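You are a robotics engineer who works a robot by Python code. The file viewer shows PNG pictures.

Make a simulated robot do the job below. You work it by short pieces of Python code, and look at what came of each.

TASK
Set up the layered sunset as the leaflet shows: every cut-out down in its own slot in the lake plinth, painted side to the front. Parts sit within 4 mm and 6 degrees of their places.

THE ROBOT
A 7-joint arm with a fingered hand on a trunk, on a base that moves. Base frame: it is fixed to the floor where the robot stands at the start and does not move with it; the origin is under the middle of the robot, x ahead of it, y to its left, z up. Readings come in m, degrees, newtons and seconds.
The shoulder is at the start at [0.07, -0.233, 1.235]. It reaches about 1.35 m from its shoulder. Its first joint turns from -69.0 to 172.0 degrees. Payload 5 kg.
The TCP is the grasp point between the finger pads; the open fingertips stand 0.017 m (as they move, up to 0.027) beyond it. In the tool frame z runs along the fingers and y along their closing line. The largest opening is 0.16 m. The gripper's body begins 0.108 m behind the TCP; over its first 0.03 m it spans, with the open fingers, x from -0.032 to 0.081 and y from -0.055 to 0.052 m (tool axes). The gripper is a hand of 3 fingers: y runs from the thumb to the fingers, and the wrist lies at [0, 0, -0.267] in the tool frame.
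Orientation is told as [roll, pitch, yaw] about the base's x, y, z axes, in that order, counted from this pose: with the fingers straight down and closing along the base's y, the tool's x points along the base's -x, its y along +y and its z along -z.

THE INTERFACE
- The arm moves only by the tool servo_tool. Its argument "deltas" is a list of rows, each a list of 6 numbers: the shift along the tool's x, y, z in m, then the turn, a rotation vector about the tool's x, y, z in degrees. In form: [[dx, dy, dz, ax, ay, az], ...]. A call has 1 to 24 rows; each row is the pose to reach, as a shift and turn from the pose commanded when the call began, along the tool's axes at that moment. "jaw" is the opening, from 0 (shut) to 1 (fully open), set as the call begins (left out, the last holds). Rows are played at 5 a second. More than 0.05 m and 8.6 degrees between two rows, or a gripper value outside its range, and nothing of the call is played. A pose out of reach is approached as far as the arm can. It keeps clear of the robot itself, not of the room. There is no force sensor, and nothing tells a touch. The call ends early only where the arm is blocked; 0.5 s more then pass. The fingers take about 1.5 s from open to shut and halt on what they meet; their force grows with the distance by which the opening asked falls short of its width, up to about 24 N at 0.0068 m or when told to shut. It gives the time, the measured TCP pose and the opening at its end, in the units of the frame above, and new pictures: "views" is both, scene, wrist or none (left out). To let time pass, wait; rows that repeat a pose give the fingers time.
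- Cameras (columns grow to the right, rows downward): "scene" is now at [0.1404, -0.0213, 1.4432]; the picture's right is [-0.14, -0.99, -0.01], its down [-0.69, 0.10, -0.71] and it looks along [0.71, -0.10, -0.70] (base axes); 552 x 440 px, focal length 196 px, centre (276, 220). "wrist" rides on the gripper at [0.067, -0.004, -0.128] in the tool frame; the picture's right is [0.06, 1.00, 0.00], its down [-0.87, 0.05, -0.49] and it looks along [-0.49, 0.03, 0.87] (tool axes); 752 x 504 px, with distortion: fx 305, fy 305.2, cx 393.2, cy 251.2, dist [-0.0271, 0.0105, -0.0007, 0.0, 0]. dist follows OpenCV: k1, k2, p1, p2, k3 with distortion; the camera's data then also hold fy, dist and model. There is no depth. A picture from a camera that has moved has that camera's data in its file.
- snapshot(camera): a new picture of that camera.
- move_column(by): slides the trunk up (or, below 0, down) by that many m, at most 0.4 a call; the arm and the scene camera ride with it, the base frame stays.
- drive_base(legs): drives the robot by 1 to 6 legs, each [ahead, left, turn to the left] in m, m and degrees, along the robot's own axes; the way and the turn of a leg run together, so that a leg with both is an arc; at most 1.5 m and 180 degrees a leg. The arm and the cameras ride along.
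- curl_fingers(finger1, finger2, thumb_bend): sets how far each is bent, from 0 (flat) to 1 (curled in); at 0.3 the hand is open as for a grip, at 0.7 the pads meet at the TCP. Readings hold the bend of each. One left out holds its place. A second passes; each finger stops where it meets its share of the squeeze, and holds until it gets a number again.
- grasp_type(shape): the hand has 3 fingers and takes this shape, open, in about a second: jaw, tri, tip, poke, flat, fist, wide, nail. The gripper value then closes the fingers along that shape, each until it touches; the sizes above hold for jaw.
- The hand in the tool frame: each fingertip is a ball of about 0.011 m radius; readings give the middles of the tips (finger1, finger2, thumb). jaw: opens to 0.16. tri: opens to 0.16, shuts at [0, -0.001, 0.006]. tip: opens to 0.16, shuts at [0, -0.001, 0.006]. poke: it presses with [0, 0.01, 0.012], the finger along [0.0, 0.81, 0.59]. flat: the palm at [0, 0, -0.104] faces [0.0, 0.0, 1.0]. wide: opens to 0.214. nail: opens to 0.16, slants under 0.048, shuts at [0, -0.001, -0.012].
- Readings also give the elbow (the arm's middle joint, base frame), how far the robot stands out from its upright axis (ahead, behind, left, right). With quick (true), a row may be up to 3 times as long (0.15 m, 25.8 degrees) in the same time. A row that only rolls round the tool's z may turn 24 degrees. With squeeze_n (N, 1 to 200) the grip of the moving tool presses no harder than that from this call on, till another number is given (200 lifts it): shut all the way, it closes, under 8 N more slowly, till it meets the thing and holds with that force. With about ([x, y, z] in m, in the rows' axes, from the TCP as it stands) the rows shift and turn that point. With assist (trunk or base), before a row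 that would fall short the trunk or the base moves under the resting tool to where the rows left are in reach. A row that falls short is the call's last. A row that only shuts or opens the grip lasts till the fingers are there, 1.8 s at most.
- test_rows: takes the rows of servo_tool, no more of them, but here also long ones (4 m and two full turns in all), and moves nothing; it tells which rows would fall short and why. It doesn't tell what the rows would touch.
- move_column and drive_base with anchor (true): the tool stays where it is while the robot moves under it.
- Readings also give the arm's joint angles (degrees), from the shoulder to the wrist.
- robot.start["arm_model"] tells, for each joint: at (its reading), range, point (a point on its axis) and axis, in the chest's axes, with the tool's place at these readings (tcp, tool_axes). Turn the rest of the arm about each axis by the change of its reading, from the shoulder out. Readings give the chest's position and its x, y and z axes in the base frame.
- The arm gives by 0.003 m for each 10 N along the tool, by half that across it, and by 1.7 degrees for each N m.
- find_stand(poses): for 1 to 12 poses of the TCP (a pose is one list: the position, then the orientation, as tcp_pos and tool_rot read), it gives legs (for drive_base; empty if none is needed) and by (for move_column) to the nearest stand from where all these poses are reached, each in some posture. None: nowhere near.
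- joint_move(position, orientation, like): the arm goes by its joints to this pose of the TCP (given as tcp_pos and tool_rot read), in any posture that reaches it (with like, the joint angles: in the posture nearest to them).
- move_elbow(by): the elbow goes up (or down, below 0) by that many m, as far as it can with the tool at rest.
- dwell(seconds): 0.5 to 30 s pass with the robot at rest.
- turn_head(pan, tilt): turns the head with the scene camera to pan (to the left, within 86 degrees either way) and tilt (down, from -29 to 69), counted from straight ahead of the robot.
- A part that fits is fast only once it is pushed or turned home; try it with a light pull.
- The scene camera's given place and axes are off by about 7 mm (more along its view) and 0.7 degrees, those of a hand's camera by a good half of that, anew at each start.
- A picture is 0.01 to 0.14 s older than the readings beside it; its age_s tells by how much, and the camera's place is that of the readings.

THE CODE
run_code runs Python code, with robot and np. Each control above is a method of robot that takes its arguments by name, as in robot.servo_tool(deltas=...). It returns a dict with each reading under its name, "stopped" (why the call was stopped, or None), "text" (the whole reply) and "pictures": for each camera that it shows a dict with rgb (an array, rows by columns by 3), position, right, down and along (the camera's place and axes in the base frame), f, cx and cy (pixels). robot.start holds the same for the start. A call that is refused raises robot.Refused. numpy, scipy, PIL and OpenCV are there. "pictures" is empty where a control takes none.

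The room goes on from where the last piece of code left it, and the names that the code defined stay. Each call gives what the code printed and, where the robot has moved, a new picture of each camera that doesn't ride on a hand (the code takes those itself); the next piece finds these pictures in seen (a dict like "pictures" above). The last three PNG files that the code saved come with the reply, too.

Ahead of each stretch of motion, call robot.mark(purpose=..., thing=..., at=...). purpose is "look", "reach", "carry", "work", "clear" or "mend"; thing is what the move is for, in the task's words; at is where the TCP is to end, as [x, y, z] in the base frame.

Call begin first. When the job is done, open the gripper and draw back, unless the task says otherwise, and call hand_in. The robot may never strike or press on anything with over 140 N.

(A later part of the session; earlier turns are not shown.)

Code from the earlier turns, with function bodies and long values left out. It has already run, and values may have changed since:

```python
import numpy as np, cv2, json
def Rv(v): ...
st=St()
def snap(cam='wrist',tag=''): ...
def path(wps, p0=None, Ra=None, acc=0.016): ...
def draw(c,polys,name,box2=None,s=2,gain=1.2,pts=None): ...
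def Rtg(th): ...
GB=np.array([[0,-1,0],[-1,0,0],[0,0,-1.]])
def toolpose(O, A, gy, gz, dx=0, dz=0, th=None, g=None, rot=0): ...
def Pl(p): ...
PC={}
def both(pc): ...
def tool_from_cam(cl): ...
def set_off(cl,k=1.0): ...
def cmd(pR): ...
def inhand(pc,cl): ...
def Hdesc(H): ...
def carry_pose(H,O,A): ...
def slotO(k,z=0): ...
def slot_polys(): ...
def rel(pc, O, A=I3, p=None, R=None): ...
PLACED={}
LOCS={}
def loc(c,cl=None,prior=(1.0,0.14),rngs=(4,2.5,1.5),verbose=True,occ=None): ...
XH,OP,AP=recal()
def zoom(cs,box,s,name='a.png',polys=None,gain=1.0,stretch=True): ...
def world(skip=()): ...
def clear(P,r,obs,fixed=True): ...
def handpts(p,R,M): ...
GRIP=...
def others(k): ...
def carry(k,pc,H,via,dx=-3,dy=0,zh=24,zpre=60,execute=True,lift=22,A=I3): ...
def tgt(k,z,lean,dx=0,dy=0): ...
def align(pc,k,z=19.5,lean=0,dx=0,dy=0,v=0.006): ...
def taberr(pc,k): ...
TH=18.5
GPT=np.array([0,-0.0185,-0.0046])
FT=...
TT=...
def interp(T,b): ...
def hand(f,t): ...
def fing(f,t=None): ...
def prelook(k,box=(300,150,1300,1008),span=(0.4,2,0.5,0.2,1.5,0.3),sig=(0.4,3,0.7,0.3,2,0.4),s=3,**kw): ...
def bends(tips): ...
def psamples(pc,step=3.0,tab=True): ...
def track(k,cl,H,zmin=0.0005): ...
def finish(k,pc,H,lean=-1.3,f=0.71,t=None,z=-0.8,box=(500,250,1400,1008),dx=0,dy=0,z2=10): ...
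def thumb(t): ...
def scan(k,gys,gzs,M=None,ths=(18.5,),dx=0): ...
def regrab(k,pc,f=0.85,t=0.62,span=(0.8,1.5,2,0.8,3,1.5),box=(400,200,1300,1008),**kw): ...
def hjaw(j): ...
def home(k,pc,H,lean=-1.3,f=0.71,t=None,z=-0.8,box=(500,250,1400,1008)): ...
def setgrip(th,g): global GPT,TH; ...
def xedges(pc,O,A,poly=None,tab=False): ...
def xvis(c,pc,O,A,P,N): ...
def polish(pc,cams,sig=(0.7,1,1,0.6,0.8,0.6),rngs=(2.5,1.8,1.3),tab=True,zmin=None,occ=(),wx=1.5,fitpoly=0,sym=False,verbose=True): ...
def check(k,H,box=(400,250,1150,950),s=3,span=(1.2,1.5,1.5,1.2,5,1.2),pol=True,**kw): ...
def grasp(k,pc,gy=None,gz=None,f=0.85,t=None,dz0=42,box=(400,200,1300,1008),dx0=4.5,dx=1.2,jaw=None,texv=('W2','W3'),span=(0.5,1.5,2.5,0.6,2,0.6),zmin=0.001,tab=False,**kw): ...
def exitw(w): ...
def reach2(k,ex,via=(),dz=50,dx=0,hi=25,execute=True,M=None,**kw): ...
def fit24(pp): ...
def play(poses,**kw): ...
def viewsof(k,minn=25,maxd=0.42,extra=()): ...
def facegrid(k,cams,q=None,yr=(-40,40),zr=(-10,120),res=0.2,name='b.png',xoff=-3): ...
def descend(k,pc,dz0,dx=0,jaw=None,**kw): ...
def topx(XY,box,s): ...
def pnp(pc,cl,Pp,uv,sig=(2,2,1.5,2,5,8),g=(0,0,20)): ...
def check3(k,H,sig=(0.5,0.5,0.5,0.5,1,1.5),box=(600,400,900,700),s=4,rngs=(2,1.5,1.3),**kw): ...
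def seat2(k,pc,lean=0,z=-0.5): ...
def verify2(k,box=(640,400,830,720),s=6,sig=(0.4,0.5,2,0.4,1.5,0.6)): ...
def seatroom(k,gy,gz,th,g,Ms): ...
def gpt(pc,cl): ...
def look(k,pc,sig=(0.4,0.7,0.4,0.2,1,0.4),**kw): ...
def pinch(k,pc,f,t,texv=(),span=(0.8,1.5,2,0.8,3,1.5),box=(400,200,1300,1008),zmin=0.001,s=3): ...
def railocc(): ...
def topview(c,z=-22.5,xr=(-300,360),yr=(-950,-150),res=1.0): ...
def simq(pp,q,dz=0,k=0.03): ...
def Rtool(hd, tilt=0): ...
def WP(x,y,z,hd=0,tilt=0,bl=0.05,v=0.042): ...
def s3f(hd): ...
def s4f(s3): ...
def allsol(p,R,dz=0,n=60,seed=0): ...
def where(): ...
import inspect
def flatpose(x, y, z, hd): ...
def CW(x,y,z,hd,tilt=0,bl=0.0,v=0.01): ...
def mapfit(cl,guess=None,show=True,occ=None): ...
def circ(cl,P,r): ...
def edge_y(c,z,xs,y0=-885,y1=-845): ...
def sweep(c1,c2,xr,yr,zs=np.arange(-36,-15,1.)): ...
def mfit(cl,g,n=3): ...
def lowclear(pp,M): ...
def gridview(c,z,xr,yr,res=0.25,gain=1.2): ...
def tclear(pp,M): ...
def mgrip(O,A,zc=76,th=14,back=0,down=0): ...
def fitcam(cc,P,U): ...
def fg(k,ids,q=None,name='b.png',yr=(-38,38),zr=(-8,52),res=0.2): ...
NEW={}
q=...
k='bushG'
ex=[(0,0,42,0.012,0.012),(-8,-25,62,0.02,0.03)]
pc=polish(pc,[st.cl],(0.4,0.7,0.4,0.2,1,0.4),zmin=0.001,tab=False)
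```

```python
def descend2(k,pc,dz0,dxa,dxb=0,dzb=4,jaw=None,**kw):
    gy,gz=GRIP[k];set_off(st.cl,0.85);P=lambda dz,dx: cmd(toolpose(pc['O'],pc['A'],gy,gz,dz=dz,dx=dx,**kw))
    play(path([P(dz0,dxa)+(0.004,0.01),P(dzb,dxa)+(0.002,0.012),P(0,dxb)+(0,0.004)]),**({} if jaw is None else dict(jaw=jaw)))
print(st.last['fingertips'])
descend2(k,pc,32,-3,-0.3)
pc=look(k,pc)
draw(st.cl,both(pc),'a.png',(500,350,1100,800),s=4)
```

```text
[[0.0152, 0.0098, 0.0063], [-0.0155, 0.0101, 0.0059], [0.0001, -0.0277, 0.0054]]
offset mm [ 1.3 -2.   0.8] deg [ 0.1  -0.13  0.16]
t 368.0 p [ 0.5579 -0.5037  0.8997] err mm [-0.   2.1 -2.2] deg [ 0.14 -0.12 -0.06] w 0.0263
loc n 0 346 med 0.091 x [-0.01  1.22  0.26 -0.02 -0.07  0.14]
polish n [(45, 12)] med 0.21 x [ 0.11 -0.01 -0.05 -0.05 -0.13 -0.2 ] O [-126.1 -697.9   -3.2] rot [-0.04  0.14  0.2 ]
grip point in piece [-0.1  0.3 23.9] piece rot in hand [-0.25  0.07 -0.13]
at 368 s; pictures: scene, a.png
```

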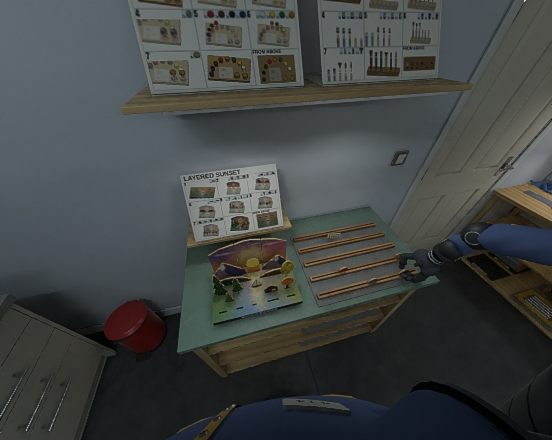

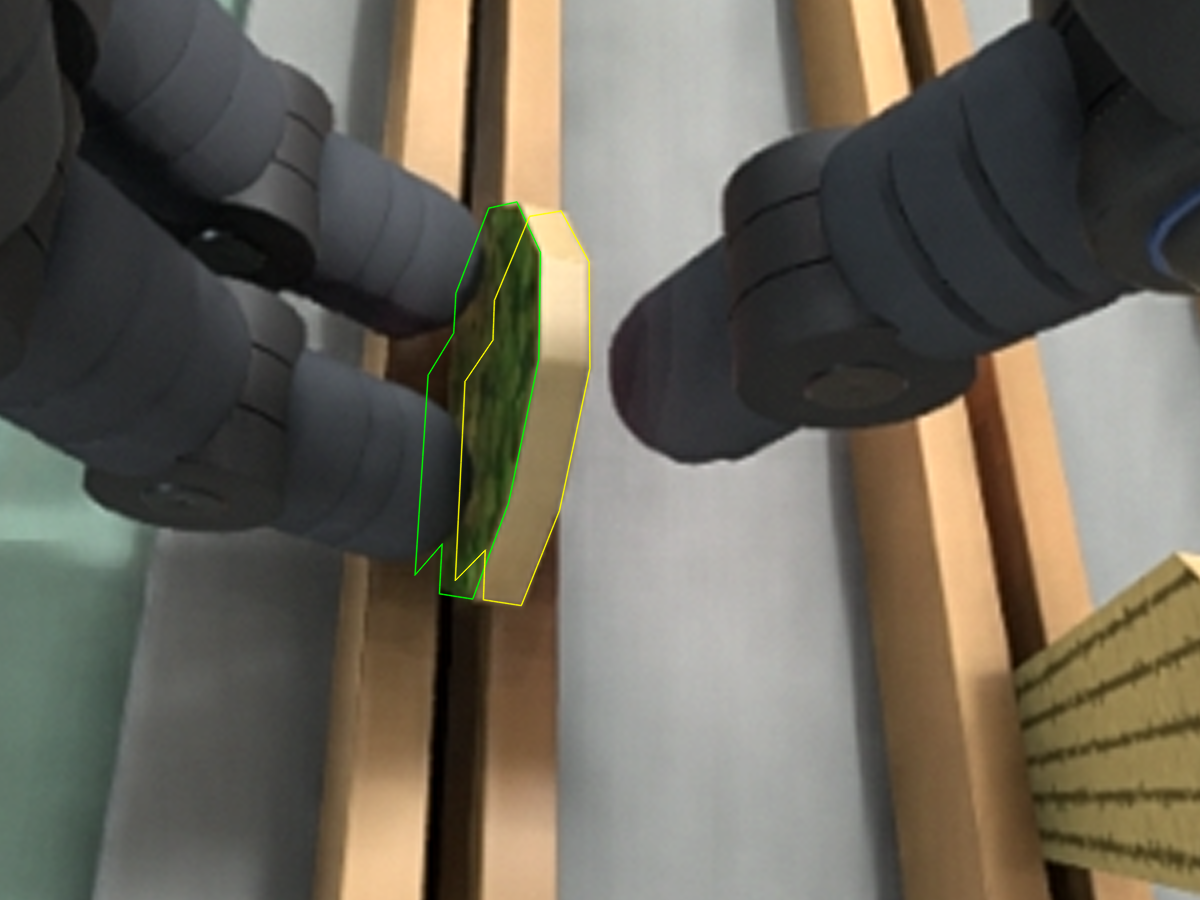

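```python
p_,R_=tool_from_cam(st.cl);print([np.round(pc['A'].T@(Pl(p_+R_@np.array(t))-pc['O']*1000),1).tolist() for t in st.last['fingertips']])
for i in range(92,110):
    if i in LOCS: c=LOCS[i];print(i,np.round(c['position']*1000),np.round(np.array(c['tips'])*1000,1)[:,1:].tolist(),np.round(bends(c['tips']),3))
for f_ in (0.70,0.72,0.74,0.755):
    F=interp(FT,f_)[0];print(f_,np.round(pc['A'].T@(Pl(p_+R_@np.array([0,*F])/1000)-pc['O']*1000),1))
for t_ in (0.62,0.65,0.675):
    F=interp(TT,t_)[0];print(t_,np.round(pc['A'].T@(Pl(p_+R_@np.array([0,*F])/1000)-pc['O']*1000),1))
print(Rtg(15),GB,TH,GPT)
```

```text
[[-13.8, -14.8, 16.0], [-14.2, 15.9, 16.5], [22.2, 0.3, 26.7]]
92 [-13. -73. 181.] [[13.3, 6.4], [10.1, 6.4], [-11.1, 4.2]] [0.697 0.7  ]
93 [ -9. -75. 178.] [[13.3, 6.4], [10.1, 6.4], [-11.1, 4.2]] [0.697 0.7  ]
94 [-10. -75. 168.] [[13.3, 6.4], [10.1, 6.4], [-11.1, 4.2]] [0.697 0.7  ]
95 [ -8. -74. 158.] [[16.7, 6.1], [17.2, 6.6], [-19.8, 4.2]] [0.671 0.662]
96 [  -0. -710.  218.] [[16.7, 6.1], [17.5, 6.9], [-19.8, 4.2]] [0.67  0.662]
97 [   4. -717.  156.] [[21.9, 7.0], [23.2, 6.6], [-24.6, 5.2]] [0.643 0.638]
98 [   2. -716.  155.] [[0.6, -2.7], [1.3, -2.0], [-21.2, 6.5]] [0.746 0.655]
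99 [-110.   32.  163.] [[-1.8, -3.8], [-0.7, -5.3], [-22.8, 5.8]] [0.757 0.647]
100 [-112.   31.  156.] [[-1.8, -3.8], [-0.7, -5.3], [-22.8, 5.8]] [0.757 0.647]
101 [-111.   30.  148.] [[-1.8, -3.8], [-0.7, -5.3], [-22.8, 5.8]] [0.757 0.647]
102 [-110.   32.  143.] [[5.8, 2.7], [5.8, 3.5], [-28.2, 5.0]] [0.724 0.62 ]
103 [  -2. -796.  207.] [[5.8, 2.7], [5.8, 3.5], [-28.2, 5.0]] [0.724 0.62 ]
104 [   6. -800.  159.] [[21.9, 6.3], [22.1, 5.8], [-24.4, 5.0]] [0.646 0.639]
105 [   5. -800.  159.] [[0.8, -2.8], [1.0, -1.9], [-20.9, 6.5]] [0.746 0.656]
106 [-108. -132.  181.] [[0.1, -3.7], [0.1, -4.0], [-22.0, 6.0]] [0.75  0.651]
107 [-108. -137.  179.] [[0.1, -3.7], [0.1, -4.0], [-22.0, 6.0]] [0.75  0.651]
108 [-108. -138.  171.] [[0.1, -3.7], [0.1, -4.0], [-22.0, 6.0]] [0.75  0.651]
109 [-108. -137.  157.] [[8.1, 3.2], [8.4, 3.5], [-28.4, 4.8]] [0.712 0.619]
0.7 [-15.1   0.4  16.1]
0.72 [-11.5   0.4  19.9]
0.74 [-8.   0.3 23.7]
0.755 [-5.6  0.3 26.8]
0.62 [22.7  0.4 26.8]
0.65 [16.8  0.4 25.3]
0.675 [11.9  0.4 24.1]
[[ 1.      0.      0.    ]
 [ 0.      0.9659  0.2588]
 [ 0.     -0.2588  0.9659]] [[ 0. -1.  0.]
 [-1.  0.  0.]
 [ 0.  0. -1.]] 15 [ 0.     -0.0055  0.0023]
at 368 s; pictures: none, as the robot has not moved
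```

```python
setgrip(15,(-10.4,1.0))
play([(st.p+AP@np.array([-4.6,0,0.4])/1000,st.R)])
c=snap();st.cl=loc(c,occ=others(k)+[pc])
pc,H=pinch(k,pc,0.78,0.675,texv=(),box=(500,350,1100,800),s=4)
```

```text
t 368.7 p [ 0.5535 -0.5041  0.8999] err mm [ 0.1  2.2 -2.4] deg [ 0.14 -0.12  0.04] w 0.0263
loc n 0 346 med 0.086 x [ 1.2   0.25  0.1   0.02 -0.05  0.16]
bend [0.73, 0.73, 0.67] tips [[0.0153, 0.0036, 0.0018], [-0.0146, 0.0046, 0.0022], [0.0, -0.0197, 0.0048]] w 0.0124 
loc n 0 355 med 0.096 x [ 1.06  1.59  0.6   0.06 -0.02  0.16]
fit n [34] med 0.12 inl 0.97 x [-0.17  0.22 -1.13 -0.16  0.96  0.2 ] sd [0.46 0.43 0.93 0.87 0.54 0.41]
coarse [-0.2 -0.  -0.   0.4 -4.7 -0.2] score 3.95 next 0.00 O [-126.4 -697.7   -3.1] rot [ 0.3  -3.67  0.04]
polish n [(33, 10)] med 0.14 x [ 0.16 -0.07 -0.36 -0.16 -0.04 -0.26] O [-126.2 -697.8   -3.5] rot [ 0.14 -3.7  -0.22]
grip point in piece [ 2.5 -0.1 26.4] piece rot in hand [-0.09 -3.76 -0.59]
at 370 s; pictures: scene, a.png
```

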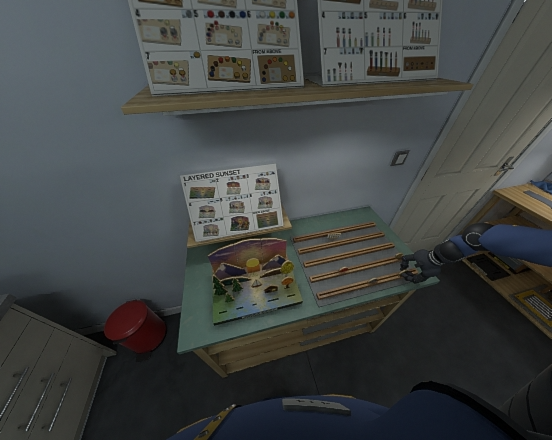

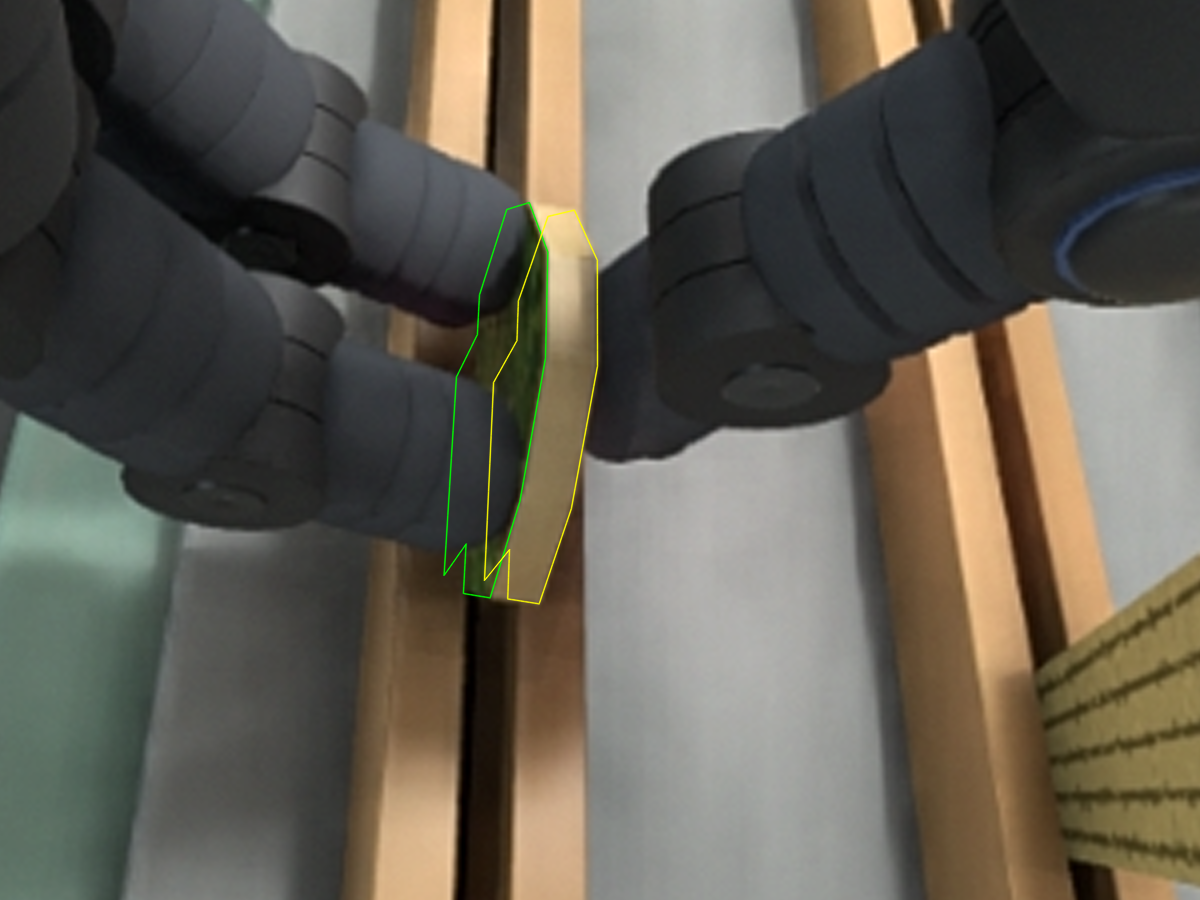

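```python
HSHUT=hand(0.74,0.66)
pp=carry(k,dict(pc,A=pc['A']@Rv([0,3.7,0]) if False else pc['A']),H,via=[(-135,-600,62,0.3),(-138,-200,62,1)],dx=-3,zh=25,zpre=50,execute=False,lift=24)
```

```text
hand  0:15rail5 1:23rail5 27:22firS
piece 0:-3rail5 1:-3rail5 2:-2rail5 3:5rail5 4:12rail5 5:24rail5 6:24rock 7:16rock 8:16rock 26:17plinth 27:5plinth
28
every row is in reach
fingertips at the last pose, as now bent (base frame): [[0.488, 0.326, 0.925], [0.484, 0.356, 0.925], [0.509, 0.344, 0.926]]
at 370 s; pictures: scene
```

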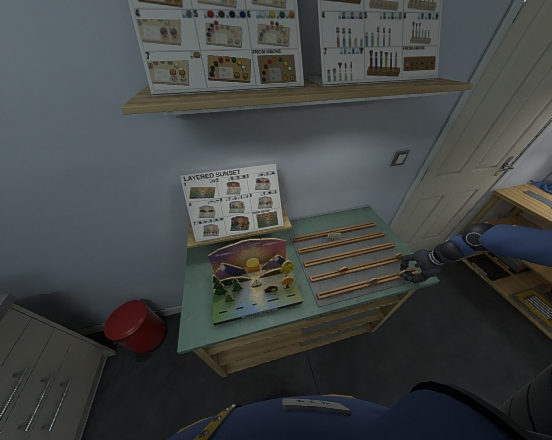

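```python
pp=carry(k,pc,H,via=[(-135,-600,66,0.3),(-138,-200,62,1)],dx=-3,zh=25,zpre=50,execute=True,lift=24)
print(st.last['bend'],st.last['fingertips'])
pc,H=check(k,H,box=(500,350,1150,850),s=4,span=(2,1.5,1.5,1.2,8,1.2))
```

```text
hand  0:15rail5 1:23rail5 27:22firS
piece 0:-3rail5 1:-3rail5 2:-2rail5 3:5rail5 4:13rail5 7:19rock 8:19rock 26:17plinth 27:5plinth
28
t 375.6 p [0.4892 0.3404 0.9298] err mm [-1.7  0.7  0.8] deg [0.   0.13 0.21] w 0.0123
[0.73, 0.73, 0.67] [[0.0147, 0.0042, 0.0042], [-0.0149, 0.0039, 0.0034], [0.0003, -0.0176, 0.0046]]
loc n 17 0 med 0.156 x [ 0.57 -0.57  0.66  0.01  0.03  0.02]
fit n [52] med 0.15 inl 0.94 x [ 0.06 -0.42 -0.37 -0.6   0.19 -0.58] sd [0.16 0.43 0.95 0.92 0.25 0.24]
coarse [-1.3 -1.3  0.6  0.4 -4.7 -0.4] score 3.91 next 0.00 O [-103.3  147.1   25.5] rot [-0.18 -4.07 -0.92]
grip point in piece [ 3.6  1.7 25.4] piece rot in hand [-0.25 -8.   -1.69]
polish n [(53, 7)] med 0.21 x [-0.31 -0.74  2.46 -0.44 -0.36  0.24] O [-103.8  146.3   27.9] rot [-0.63 -4.43 -0.7 ]
grip point in piece [ 4.1  2.2 22.9] piece rot in hand [-0.71 -8.35 -1.48]
tab corner errors [-2.3 -1.8 11.8] [-2.7 -1.8 12.2]
at 376 s; pictures: scene, a.png, b.png
```

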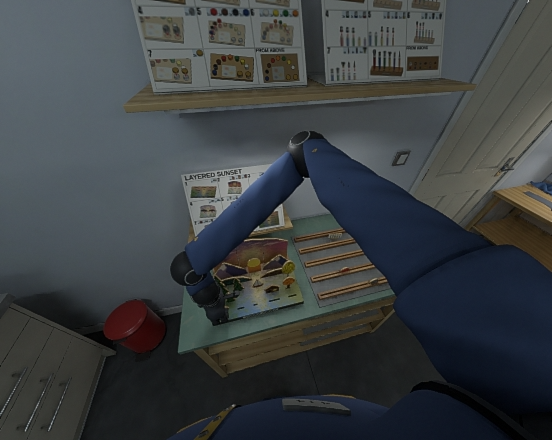

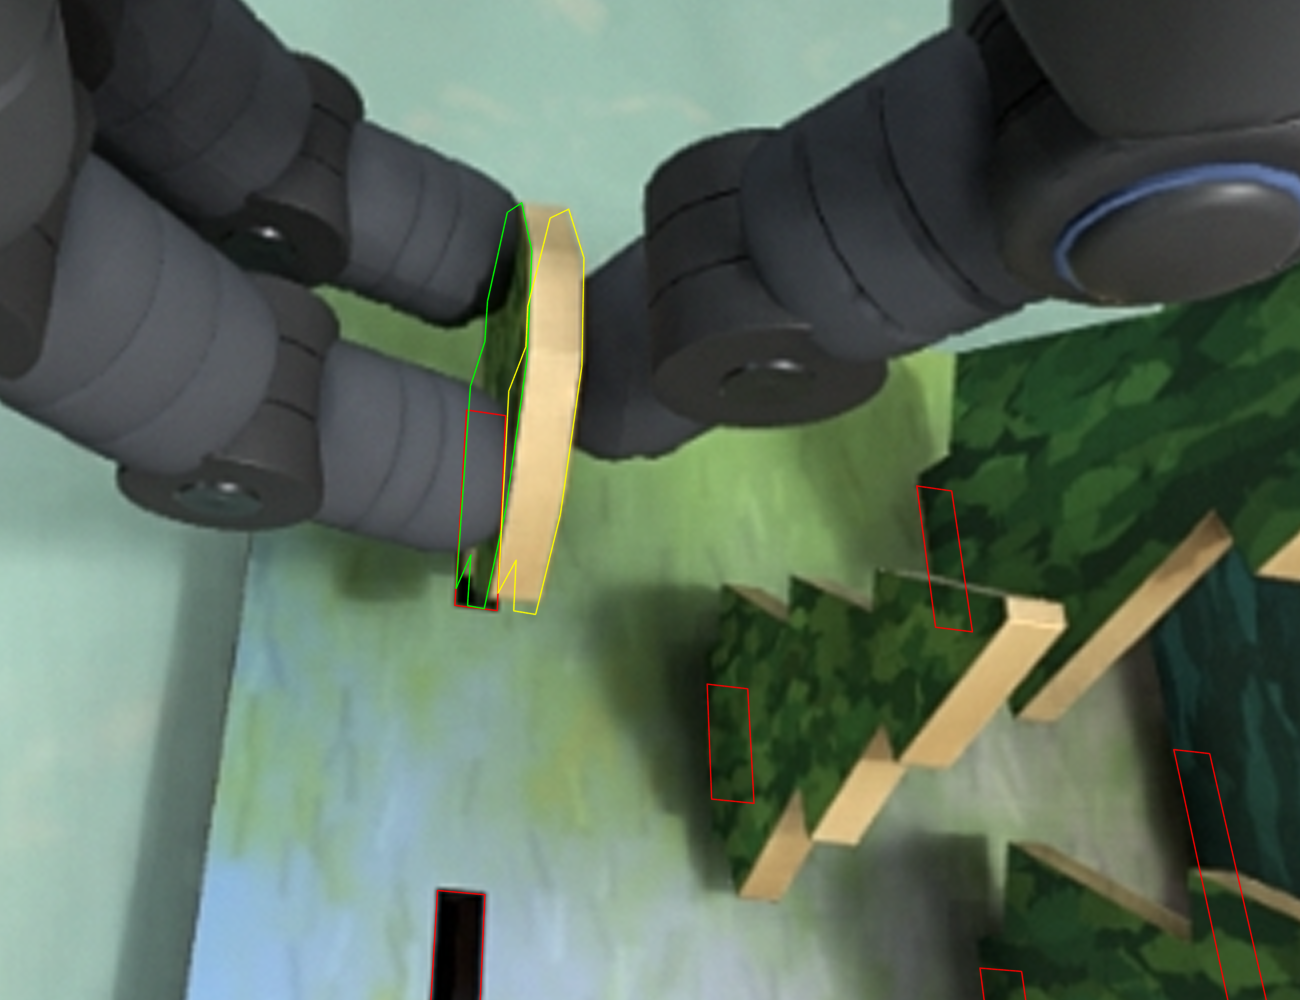

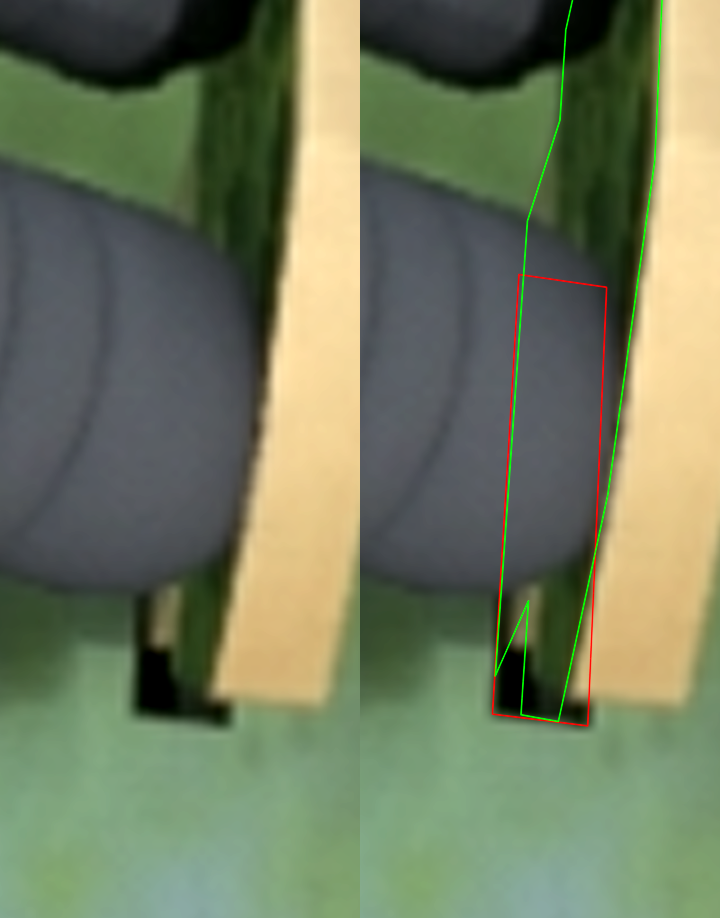

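```python
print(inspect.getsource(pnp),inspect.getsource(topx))
cl=st.cl
zoom([cl,cl],(690,430,830,680),12,'a.png',polys=[[],both(pc)],gain=1.1)
draw(cl,slot_polys(),'b.png',s=2,pts=cl['mpts'])
```

```text
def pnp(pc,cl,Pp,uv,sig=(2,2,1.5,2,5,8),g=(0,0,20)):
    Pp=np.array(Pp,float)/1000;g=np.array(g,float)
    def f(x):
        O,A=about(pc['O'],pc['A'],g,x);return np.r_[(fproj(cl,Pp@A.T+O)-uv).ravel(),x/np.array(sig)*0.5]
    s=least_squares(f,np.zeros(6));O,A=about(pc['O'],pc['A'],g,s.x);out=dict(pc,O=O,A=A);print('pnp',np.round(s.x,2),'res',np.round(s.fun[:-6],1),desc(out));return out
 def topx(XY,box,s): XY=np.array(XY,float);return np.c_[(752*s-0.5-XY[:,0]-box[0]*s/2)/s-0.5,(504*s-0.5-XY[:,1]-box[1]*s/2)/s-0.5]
at 376 s; pictures: a.png, b.png
```

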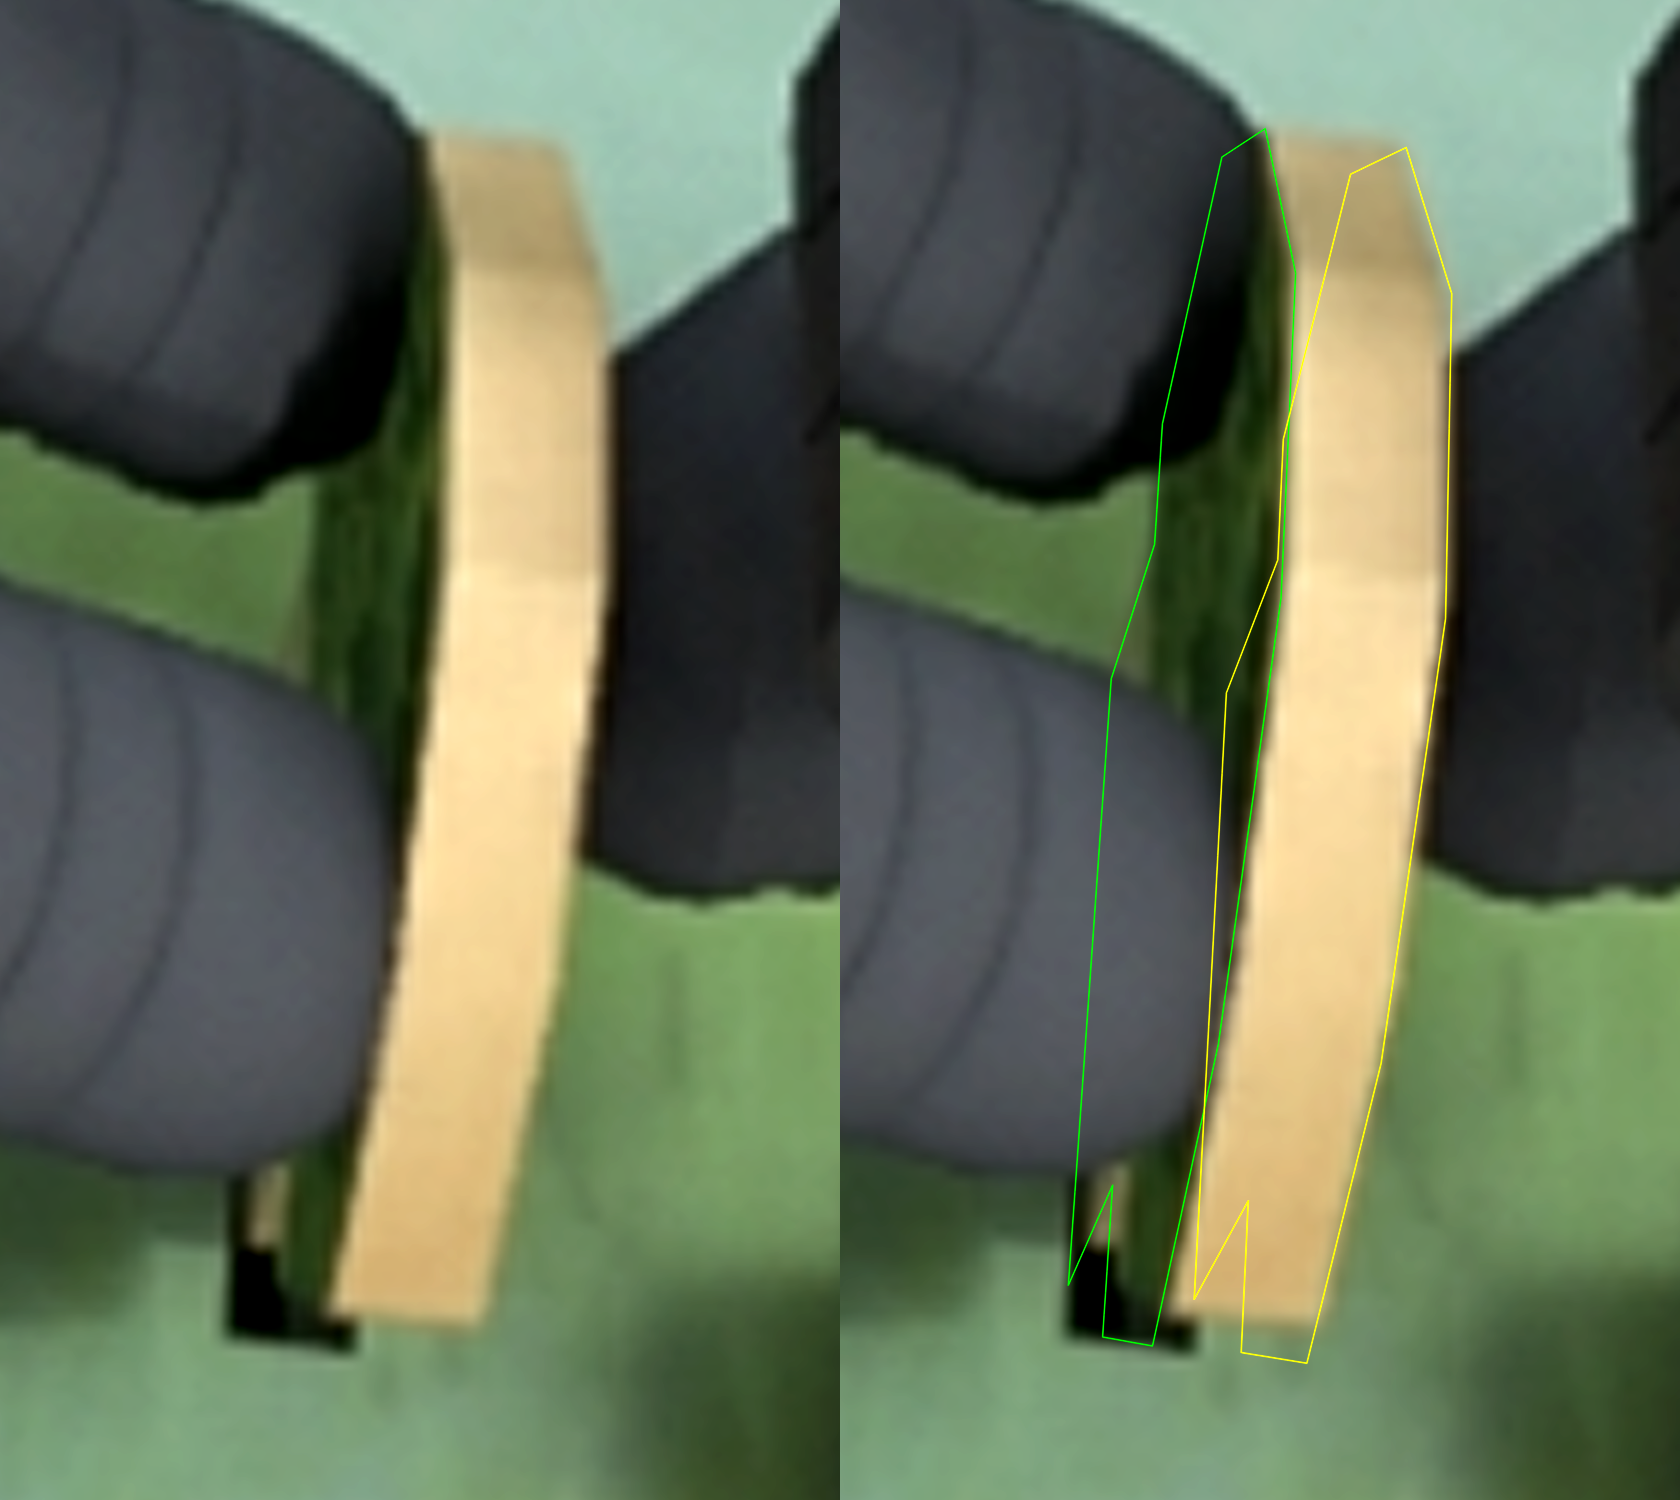

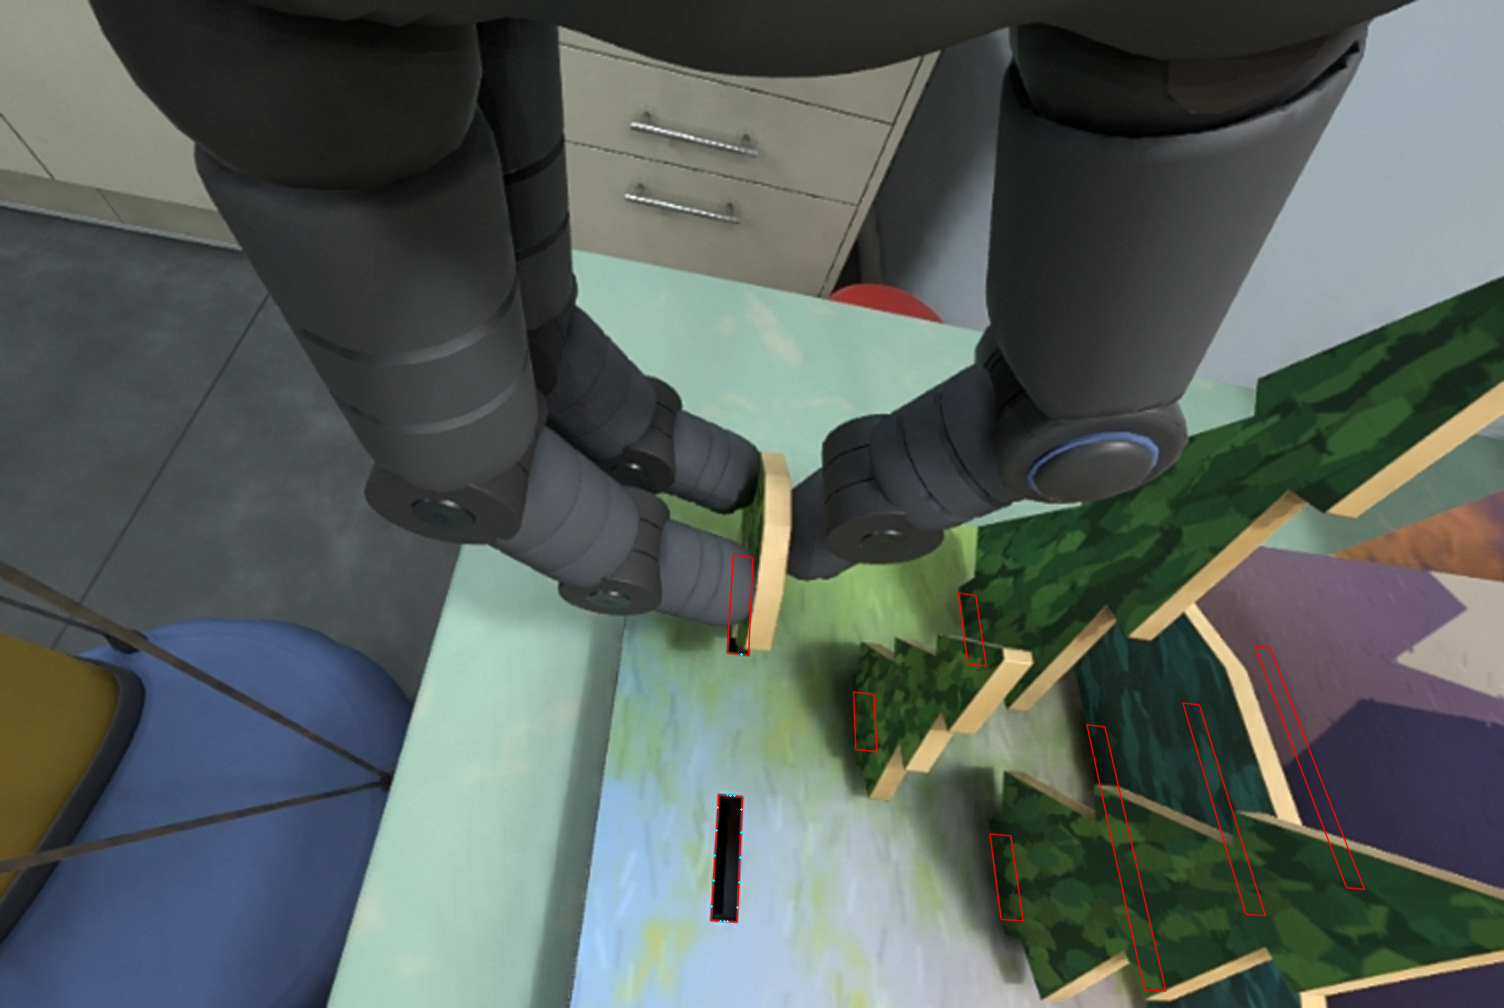

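```python
Pp=[(-3,20.3,28.8),(3,20.3,28.8),(-3,7,38.3),(3,7,38.3),(-3,-7,38.3),(3,-7,38.3),(-3,-27.7,15.9),(3,-27.7,15.9),(-2.6,-16,-14.6)]
XY=[(425,128),(565,147),(451,265),(605,285),(444,572),(609,587),(328,1314),(486,1329),(246,1246)]
q=pnp(dict(pc,O=np.array([-103.3,147.6,25.3])/1000,A=Rv([0,-4.1,-0.7])),cl,Pp,topx(XY,(690,430),12),sig=(2,1.5,1.0,1.5,5,3))
H=inhand(q,cl);print(Hdesc(H));taberr(q,k);pc=q
for lean in (0,-1.5): print(['%.1f %s'%clear(*handpts(*carry_pose(H,*tgt(k,z,lean)),M),world((k,))) for z in (19,0) for M in (hand(0.73,0.67),hand(0.69,0.63))])
align(pc,k,z=19.8,lean=-0.8)
q,q2=check3(k,H,box=(690,430,830,700),s=7,sig=(0.4,0.3,0.2,0.2,1,0.7))
```

```text
pnp [ 0.27  1.4  -0.39 -0.73 -0.45  0.71] res [ 0.1  0.4  0.3  0.5 -0.4  0.2 -0.2  0.3 -0.2 -0.6  0.2 -0.9 -0.1  0.5
  0.6  0.5 -0.3 -1. ] O [-102.8  148.7   24.9] rot [-0.76 -4.55 -0.01]
grip point in piece [ 3.4 -0.3 26. ] piece rot in hand [-0.86 -8.47 -0.8 ]
tab corner errors [-1.6  0.5  8.8] [-1.6  0.5  9.2]
['17.5 firS', '14.3 firS', '11.7 firS', '7.6 plinth']
['18.6 firS', '15.1 firS', '12.5 plinth', '7.1 plinth']
t 377.4 p [0.4949 0.3394 0.9224] err mm [-0.4  0.3 -1.9] deg [ 0.24 -0.18  0.12] w 0.0123
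loc n 16 0 med 0.126 x [-0.03 -0.21  1.26 -0.03 -0.    0.01]
by grip O [-98.5 148.4  16.6] rot [ 0.17 -1.18  0.03]
tab corner errors [1.8 0.4 0.7] [1.8 0.4 0.6]
polish n [(56, 12)] med 0.16 x [ 0.05  0.   -0.11 -0.04 -0.17 -0.17] O [-98.5 148.4  16.5] rot [ 0.13 -1.35 -0.14]
grip point in piece [ 3.4 -0.3 26.1] piece rot in hand [-0.89 -8.64 -0.98]
tab corner errors [2.  0.4 0.5] [1.9 0.4 0.5]
at 377 s; pictures: scene, a.png
```

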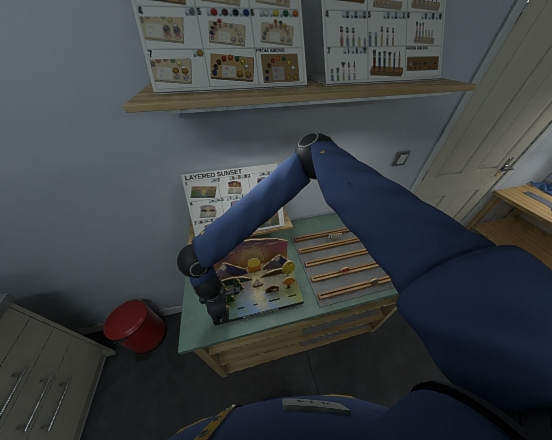

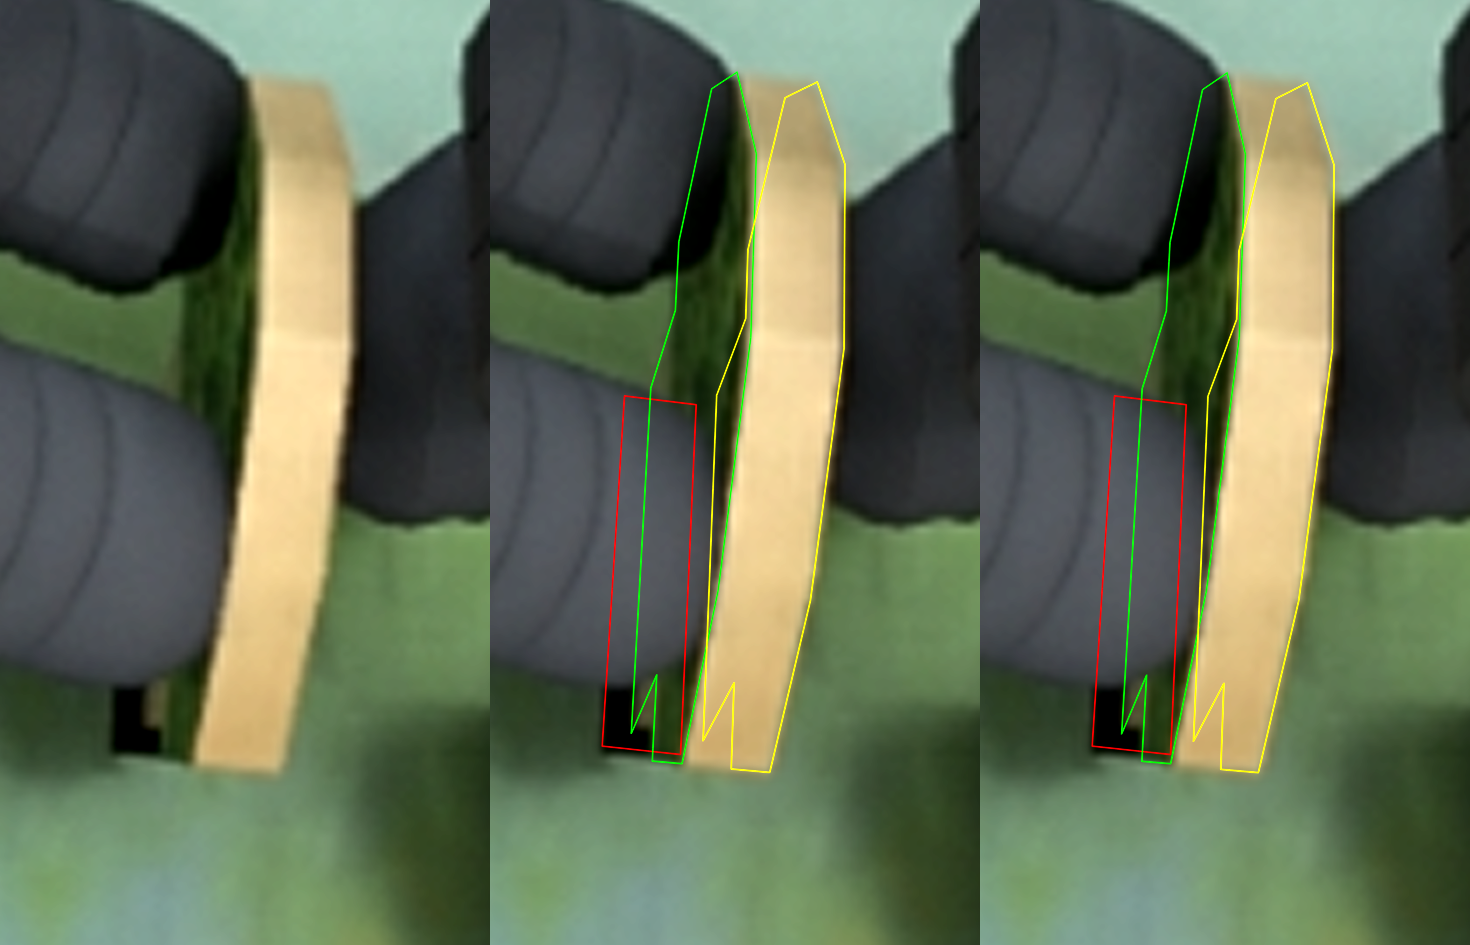

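```python
pc=q2;H=inhand(pc,st.cl)
a=rel(pc,*tgt(k,17.0,-0.8,-0.2,-0.4));b=rel(pc,*tgt(k,10,-0.7,-0.2,-0.4))
play([a[:2],a[:2]]+path([(b[0],b[1],0,0.003)],p0=a[0],Ra=a[1]))
q,q2=check3(k,H,box=(690,430,830,700),s=7,sig=(0.5,0.5,0.4,0.4,1.5,0.7),zmin=0.0005)
```

```text
t 378.8 p [0.4921 0.3379 0.9163] err mm [-1.8 -0.3 -1.6] deg [ 0.06 -0.15 -0.01] w 0.0123
loc n 16 0 med 0.161 x [-0.67 -0.73  1.    0.01 -0.03 -0.01]
by grip O [-101.9  147.    11.4] rot [-0.15 -0.75 -0.18]
tab corner errors [-1.6 -1.  -4.6] [-1.7 -1.  -4.6]
polish n [(37, 10)] med 0.13 x [ 0.87 -0.05  0.   -0.17 -2.34 -0.08] O [-101.   147.    11.4] rot [-0.32 -3.08 -0.25]
grip point in piece [ 3.7 -0.3 25.9] piece rot in hand [ -1.07 -10.97  -1.05]
tab corner errors [-0.1 -1.1 -4.7] [-0.2 -1.1 -4.5]
at 379 s; pictures: scene, a.png
```

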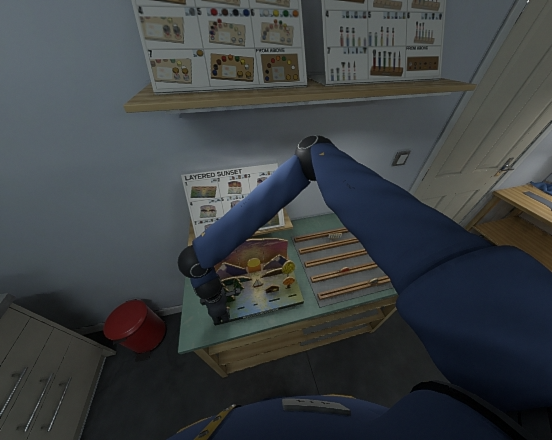

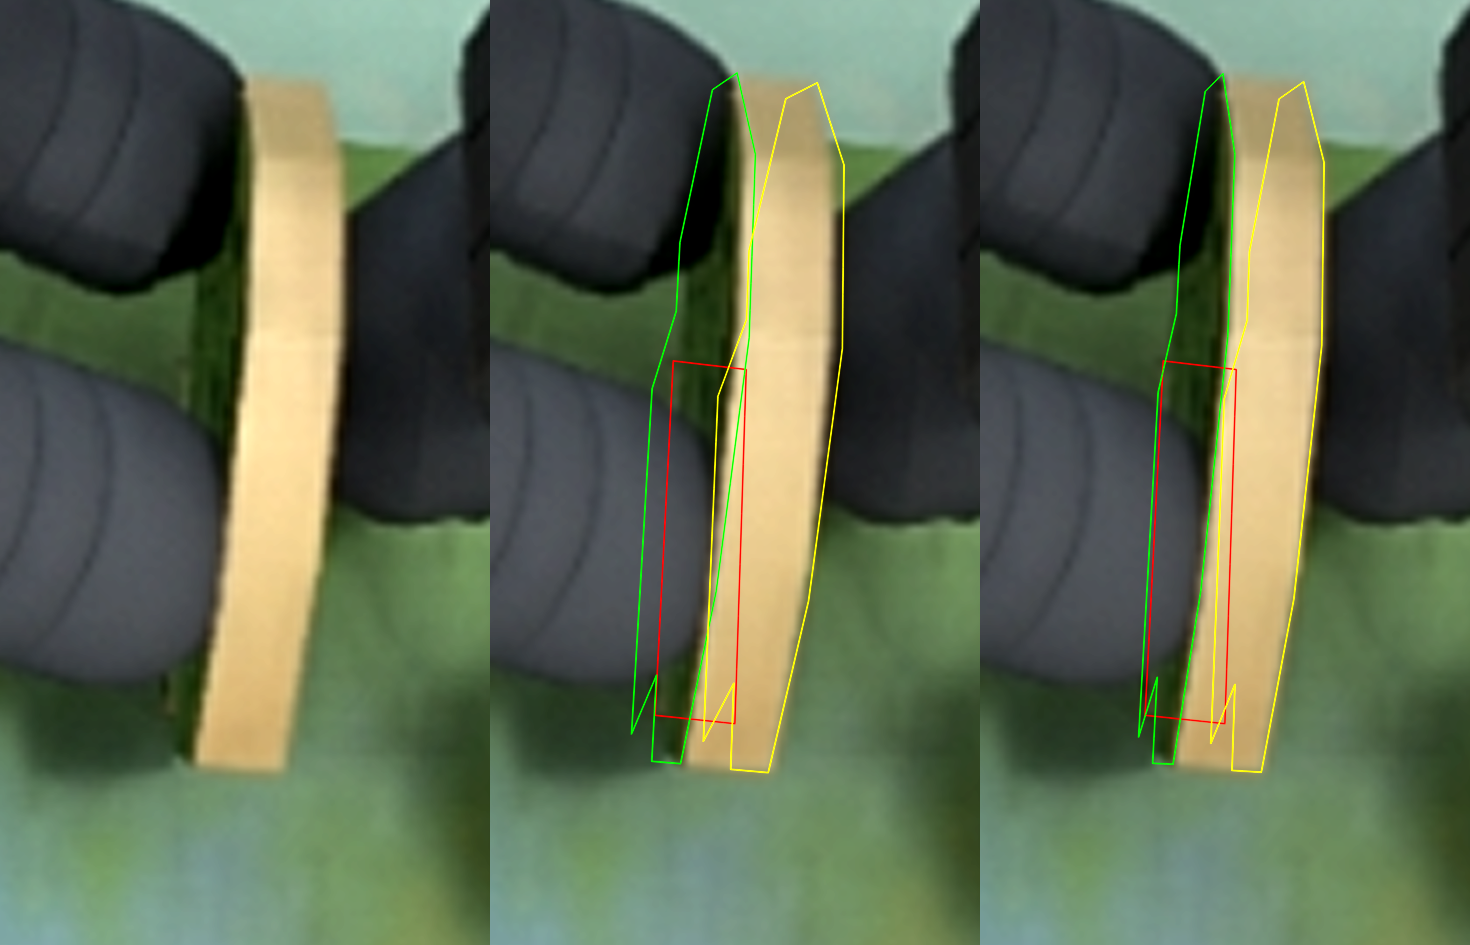

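```python
pc=q2;H=inhand(pc,st.cl)
seat2(k,pc,lean=-1.2,z=-0.7)
fing(0.695,0.62)
qq=verify2(k,box=(670,420,850,700),s=6)
```

```text
t 380.0 p [0.4945 0.3403 0.9042] err mm [-0.7  1.7 -1.8] deg [ 0.03 -0.24  0.26] w 0.0123
bend [0.69, 0.69, 0.62] tips [[0.0154, 0.0132, 0.0064], [-0.0148, 0.0133, 0.007], [0.0001, -0.0282, 0.0046]] w 0.0287 
loc n 16 0 med 0.148 x [-0.36 -1.16  0.98  0.03 -0.01 -0.02]
polish n [(45, 11)] med 0.09 x [-0.36 -0.02 -0.46  0.2   0.05  0.02] O [-100.4  148.    -0.5] rot [0.2  0.05 0.02]
rel slot [-0.4 -0.  -0.5]
room (np.float64(5.802454742438126), 'plinth')
at 381 s; pictures: scene, a.png
```

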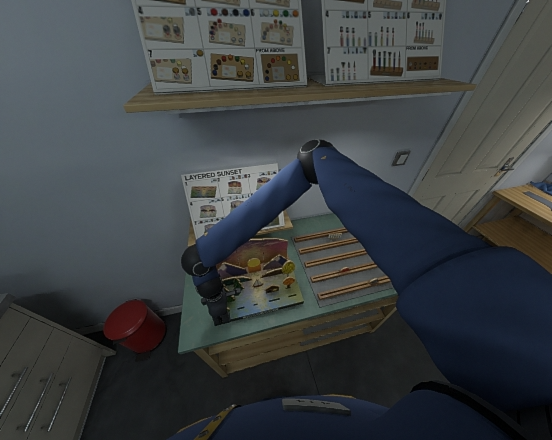

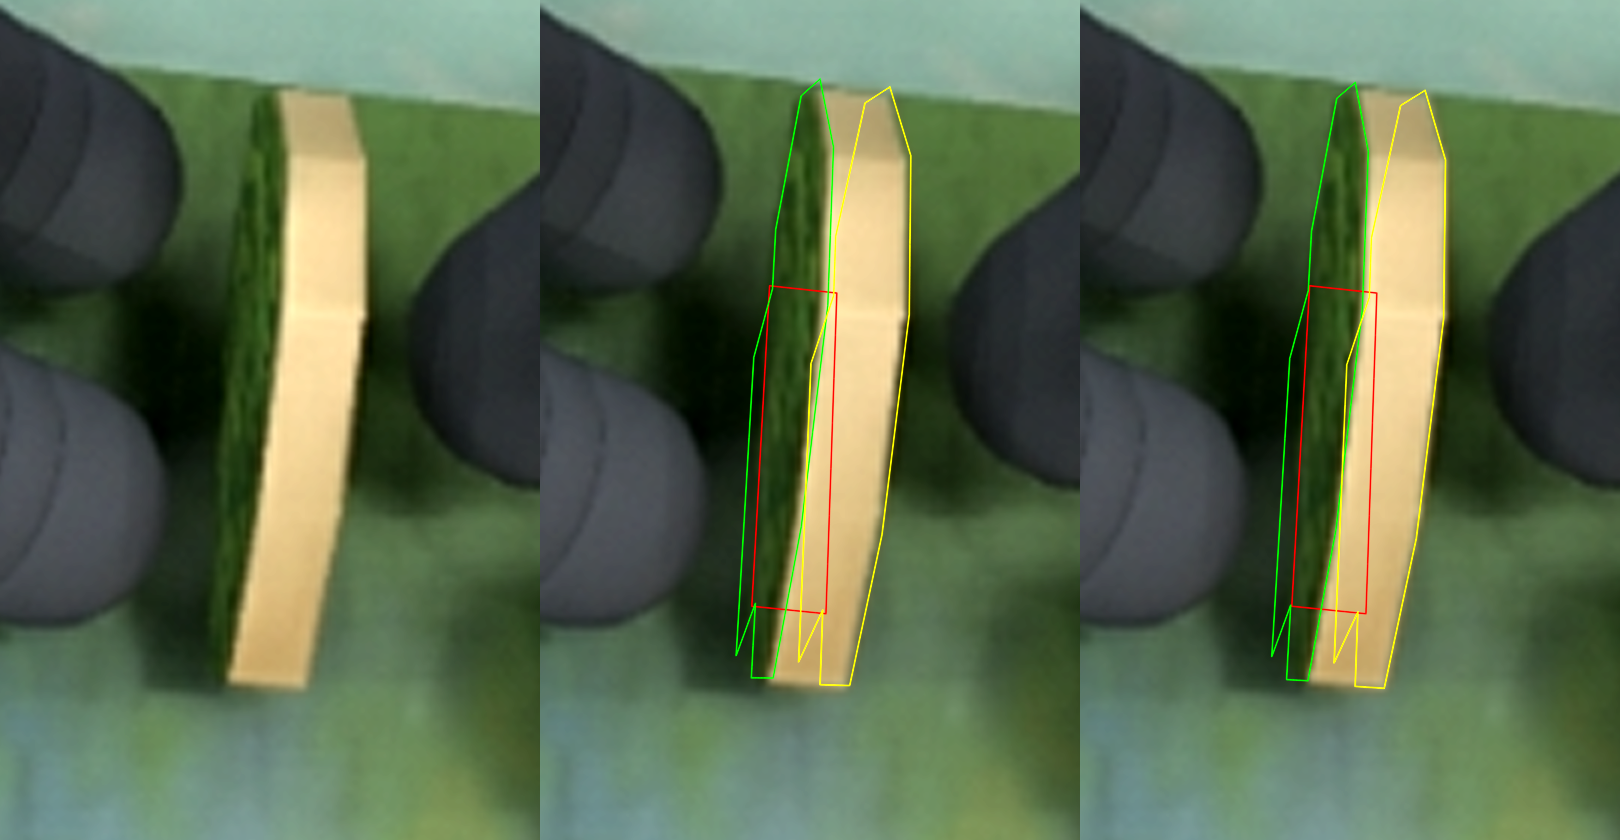

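```python
k='rock';setgrip(8,(-7.2,4.0));GRIP[k]=(-2.3,19.5)
HOPEN=hand(0.69,0.62)
seatroom(k,-2.3,19.5,8,(-7.2,4.0),[hand(0.73,0.67),HOPEN])
ex=[(0,0,32,0.01,0.012),(-35,-25,52,0.025,0.03)]
pp=reach2(k,ex,via=[(-140,-150,85,1)],dz=38,hi=18,execute=False)
```

```text
rock -2.3 19.5 8 seat ['9.6 plinth', '4.3 plinth'] pick ['7.2 rail5', '3.5 rail5']
hand  0:5bushG 1:6bushG 2:11bushG 3:18bushG 20:19rock
21 every row is in reach
fingertips at the
at 381 s; pictures: scene
```

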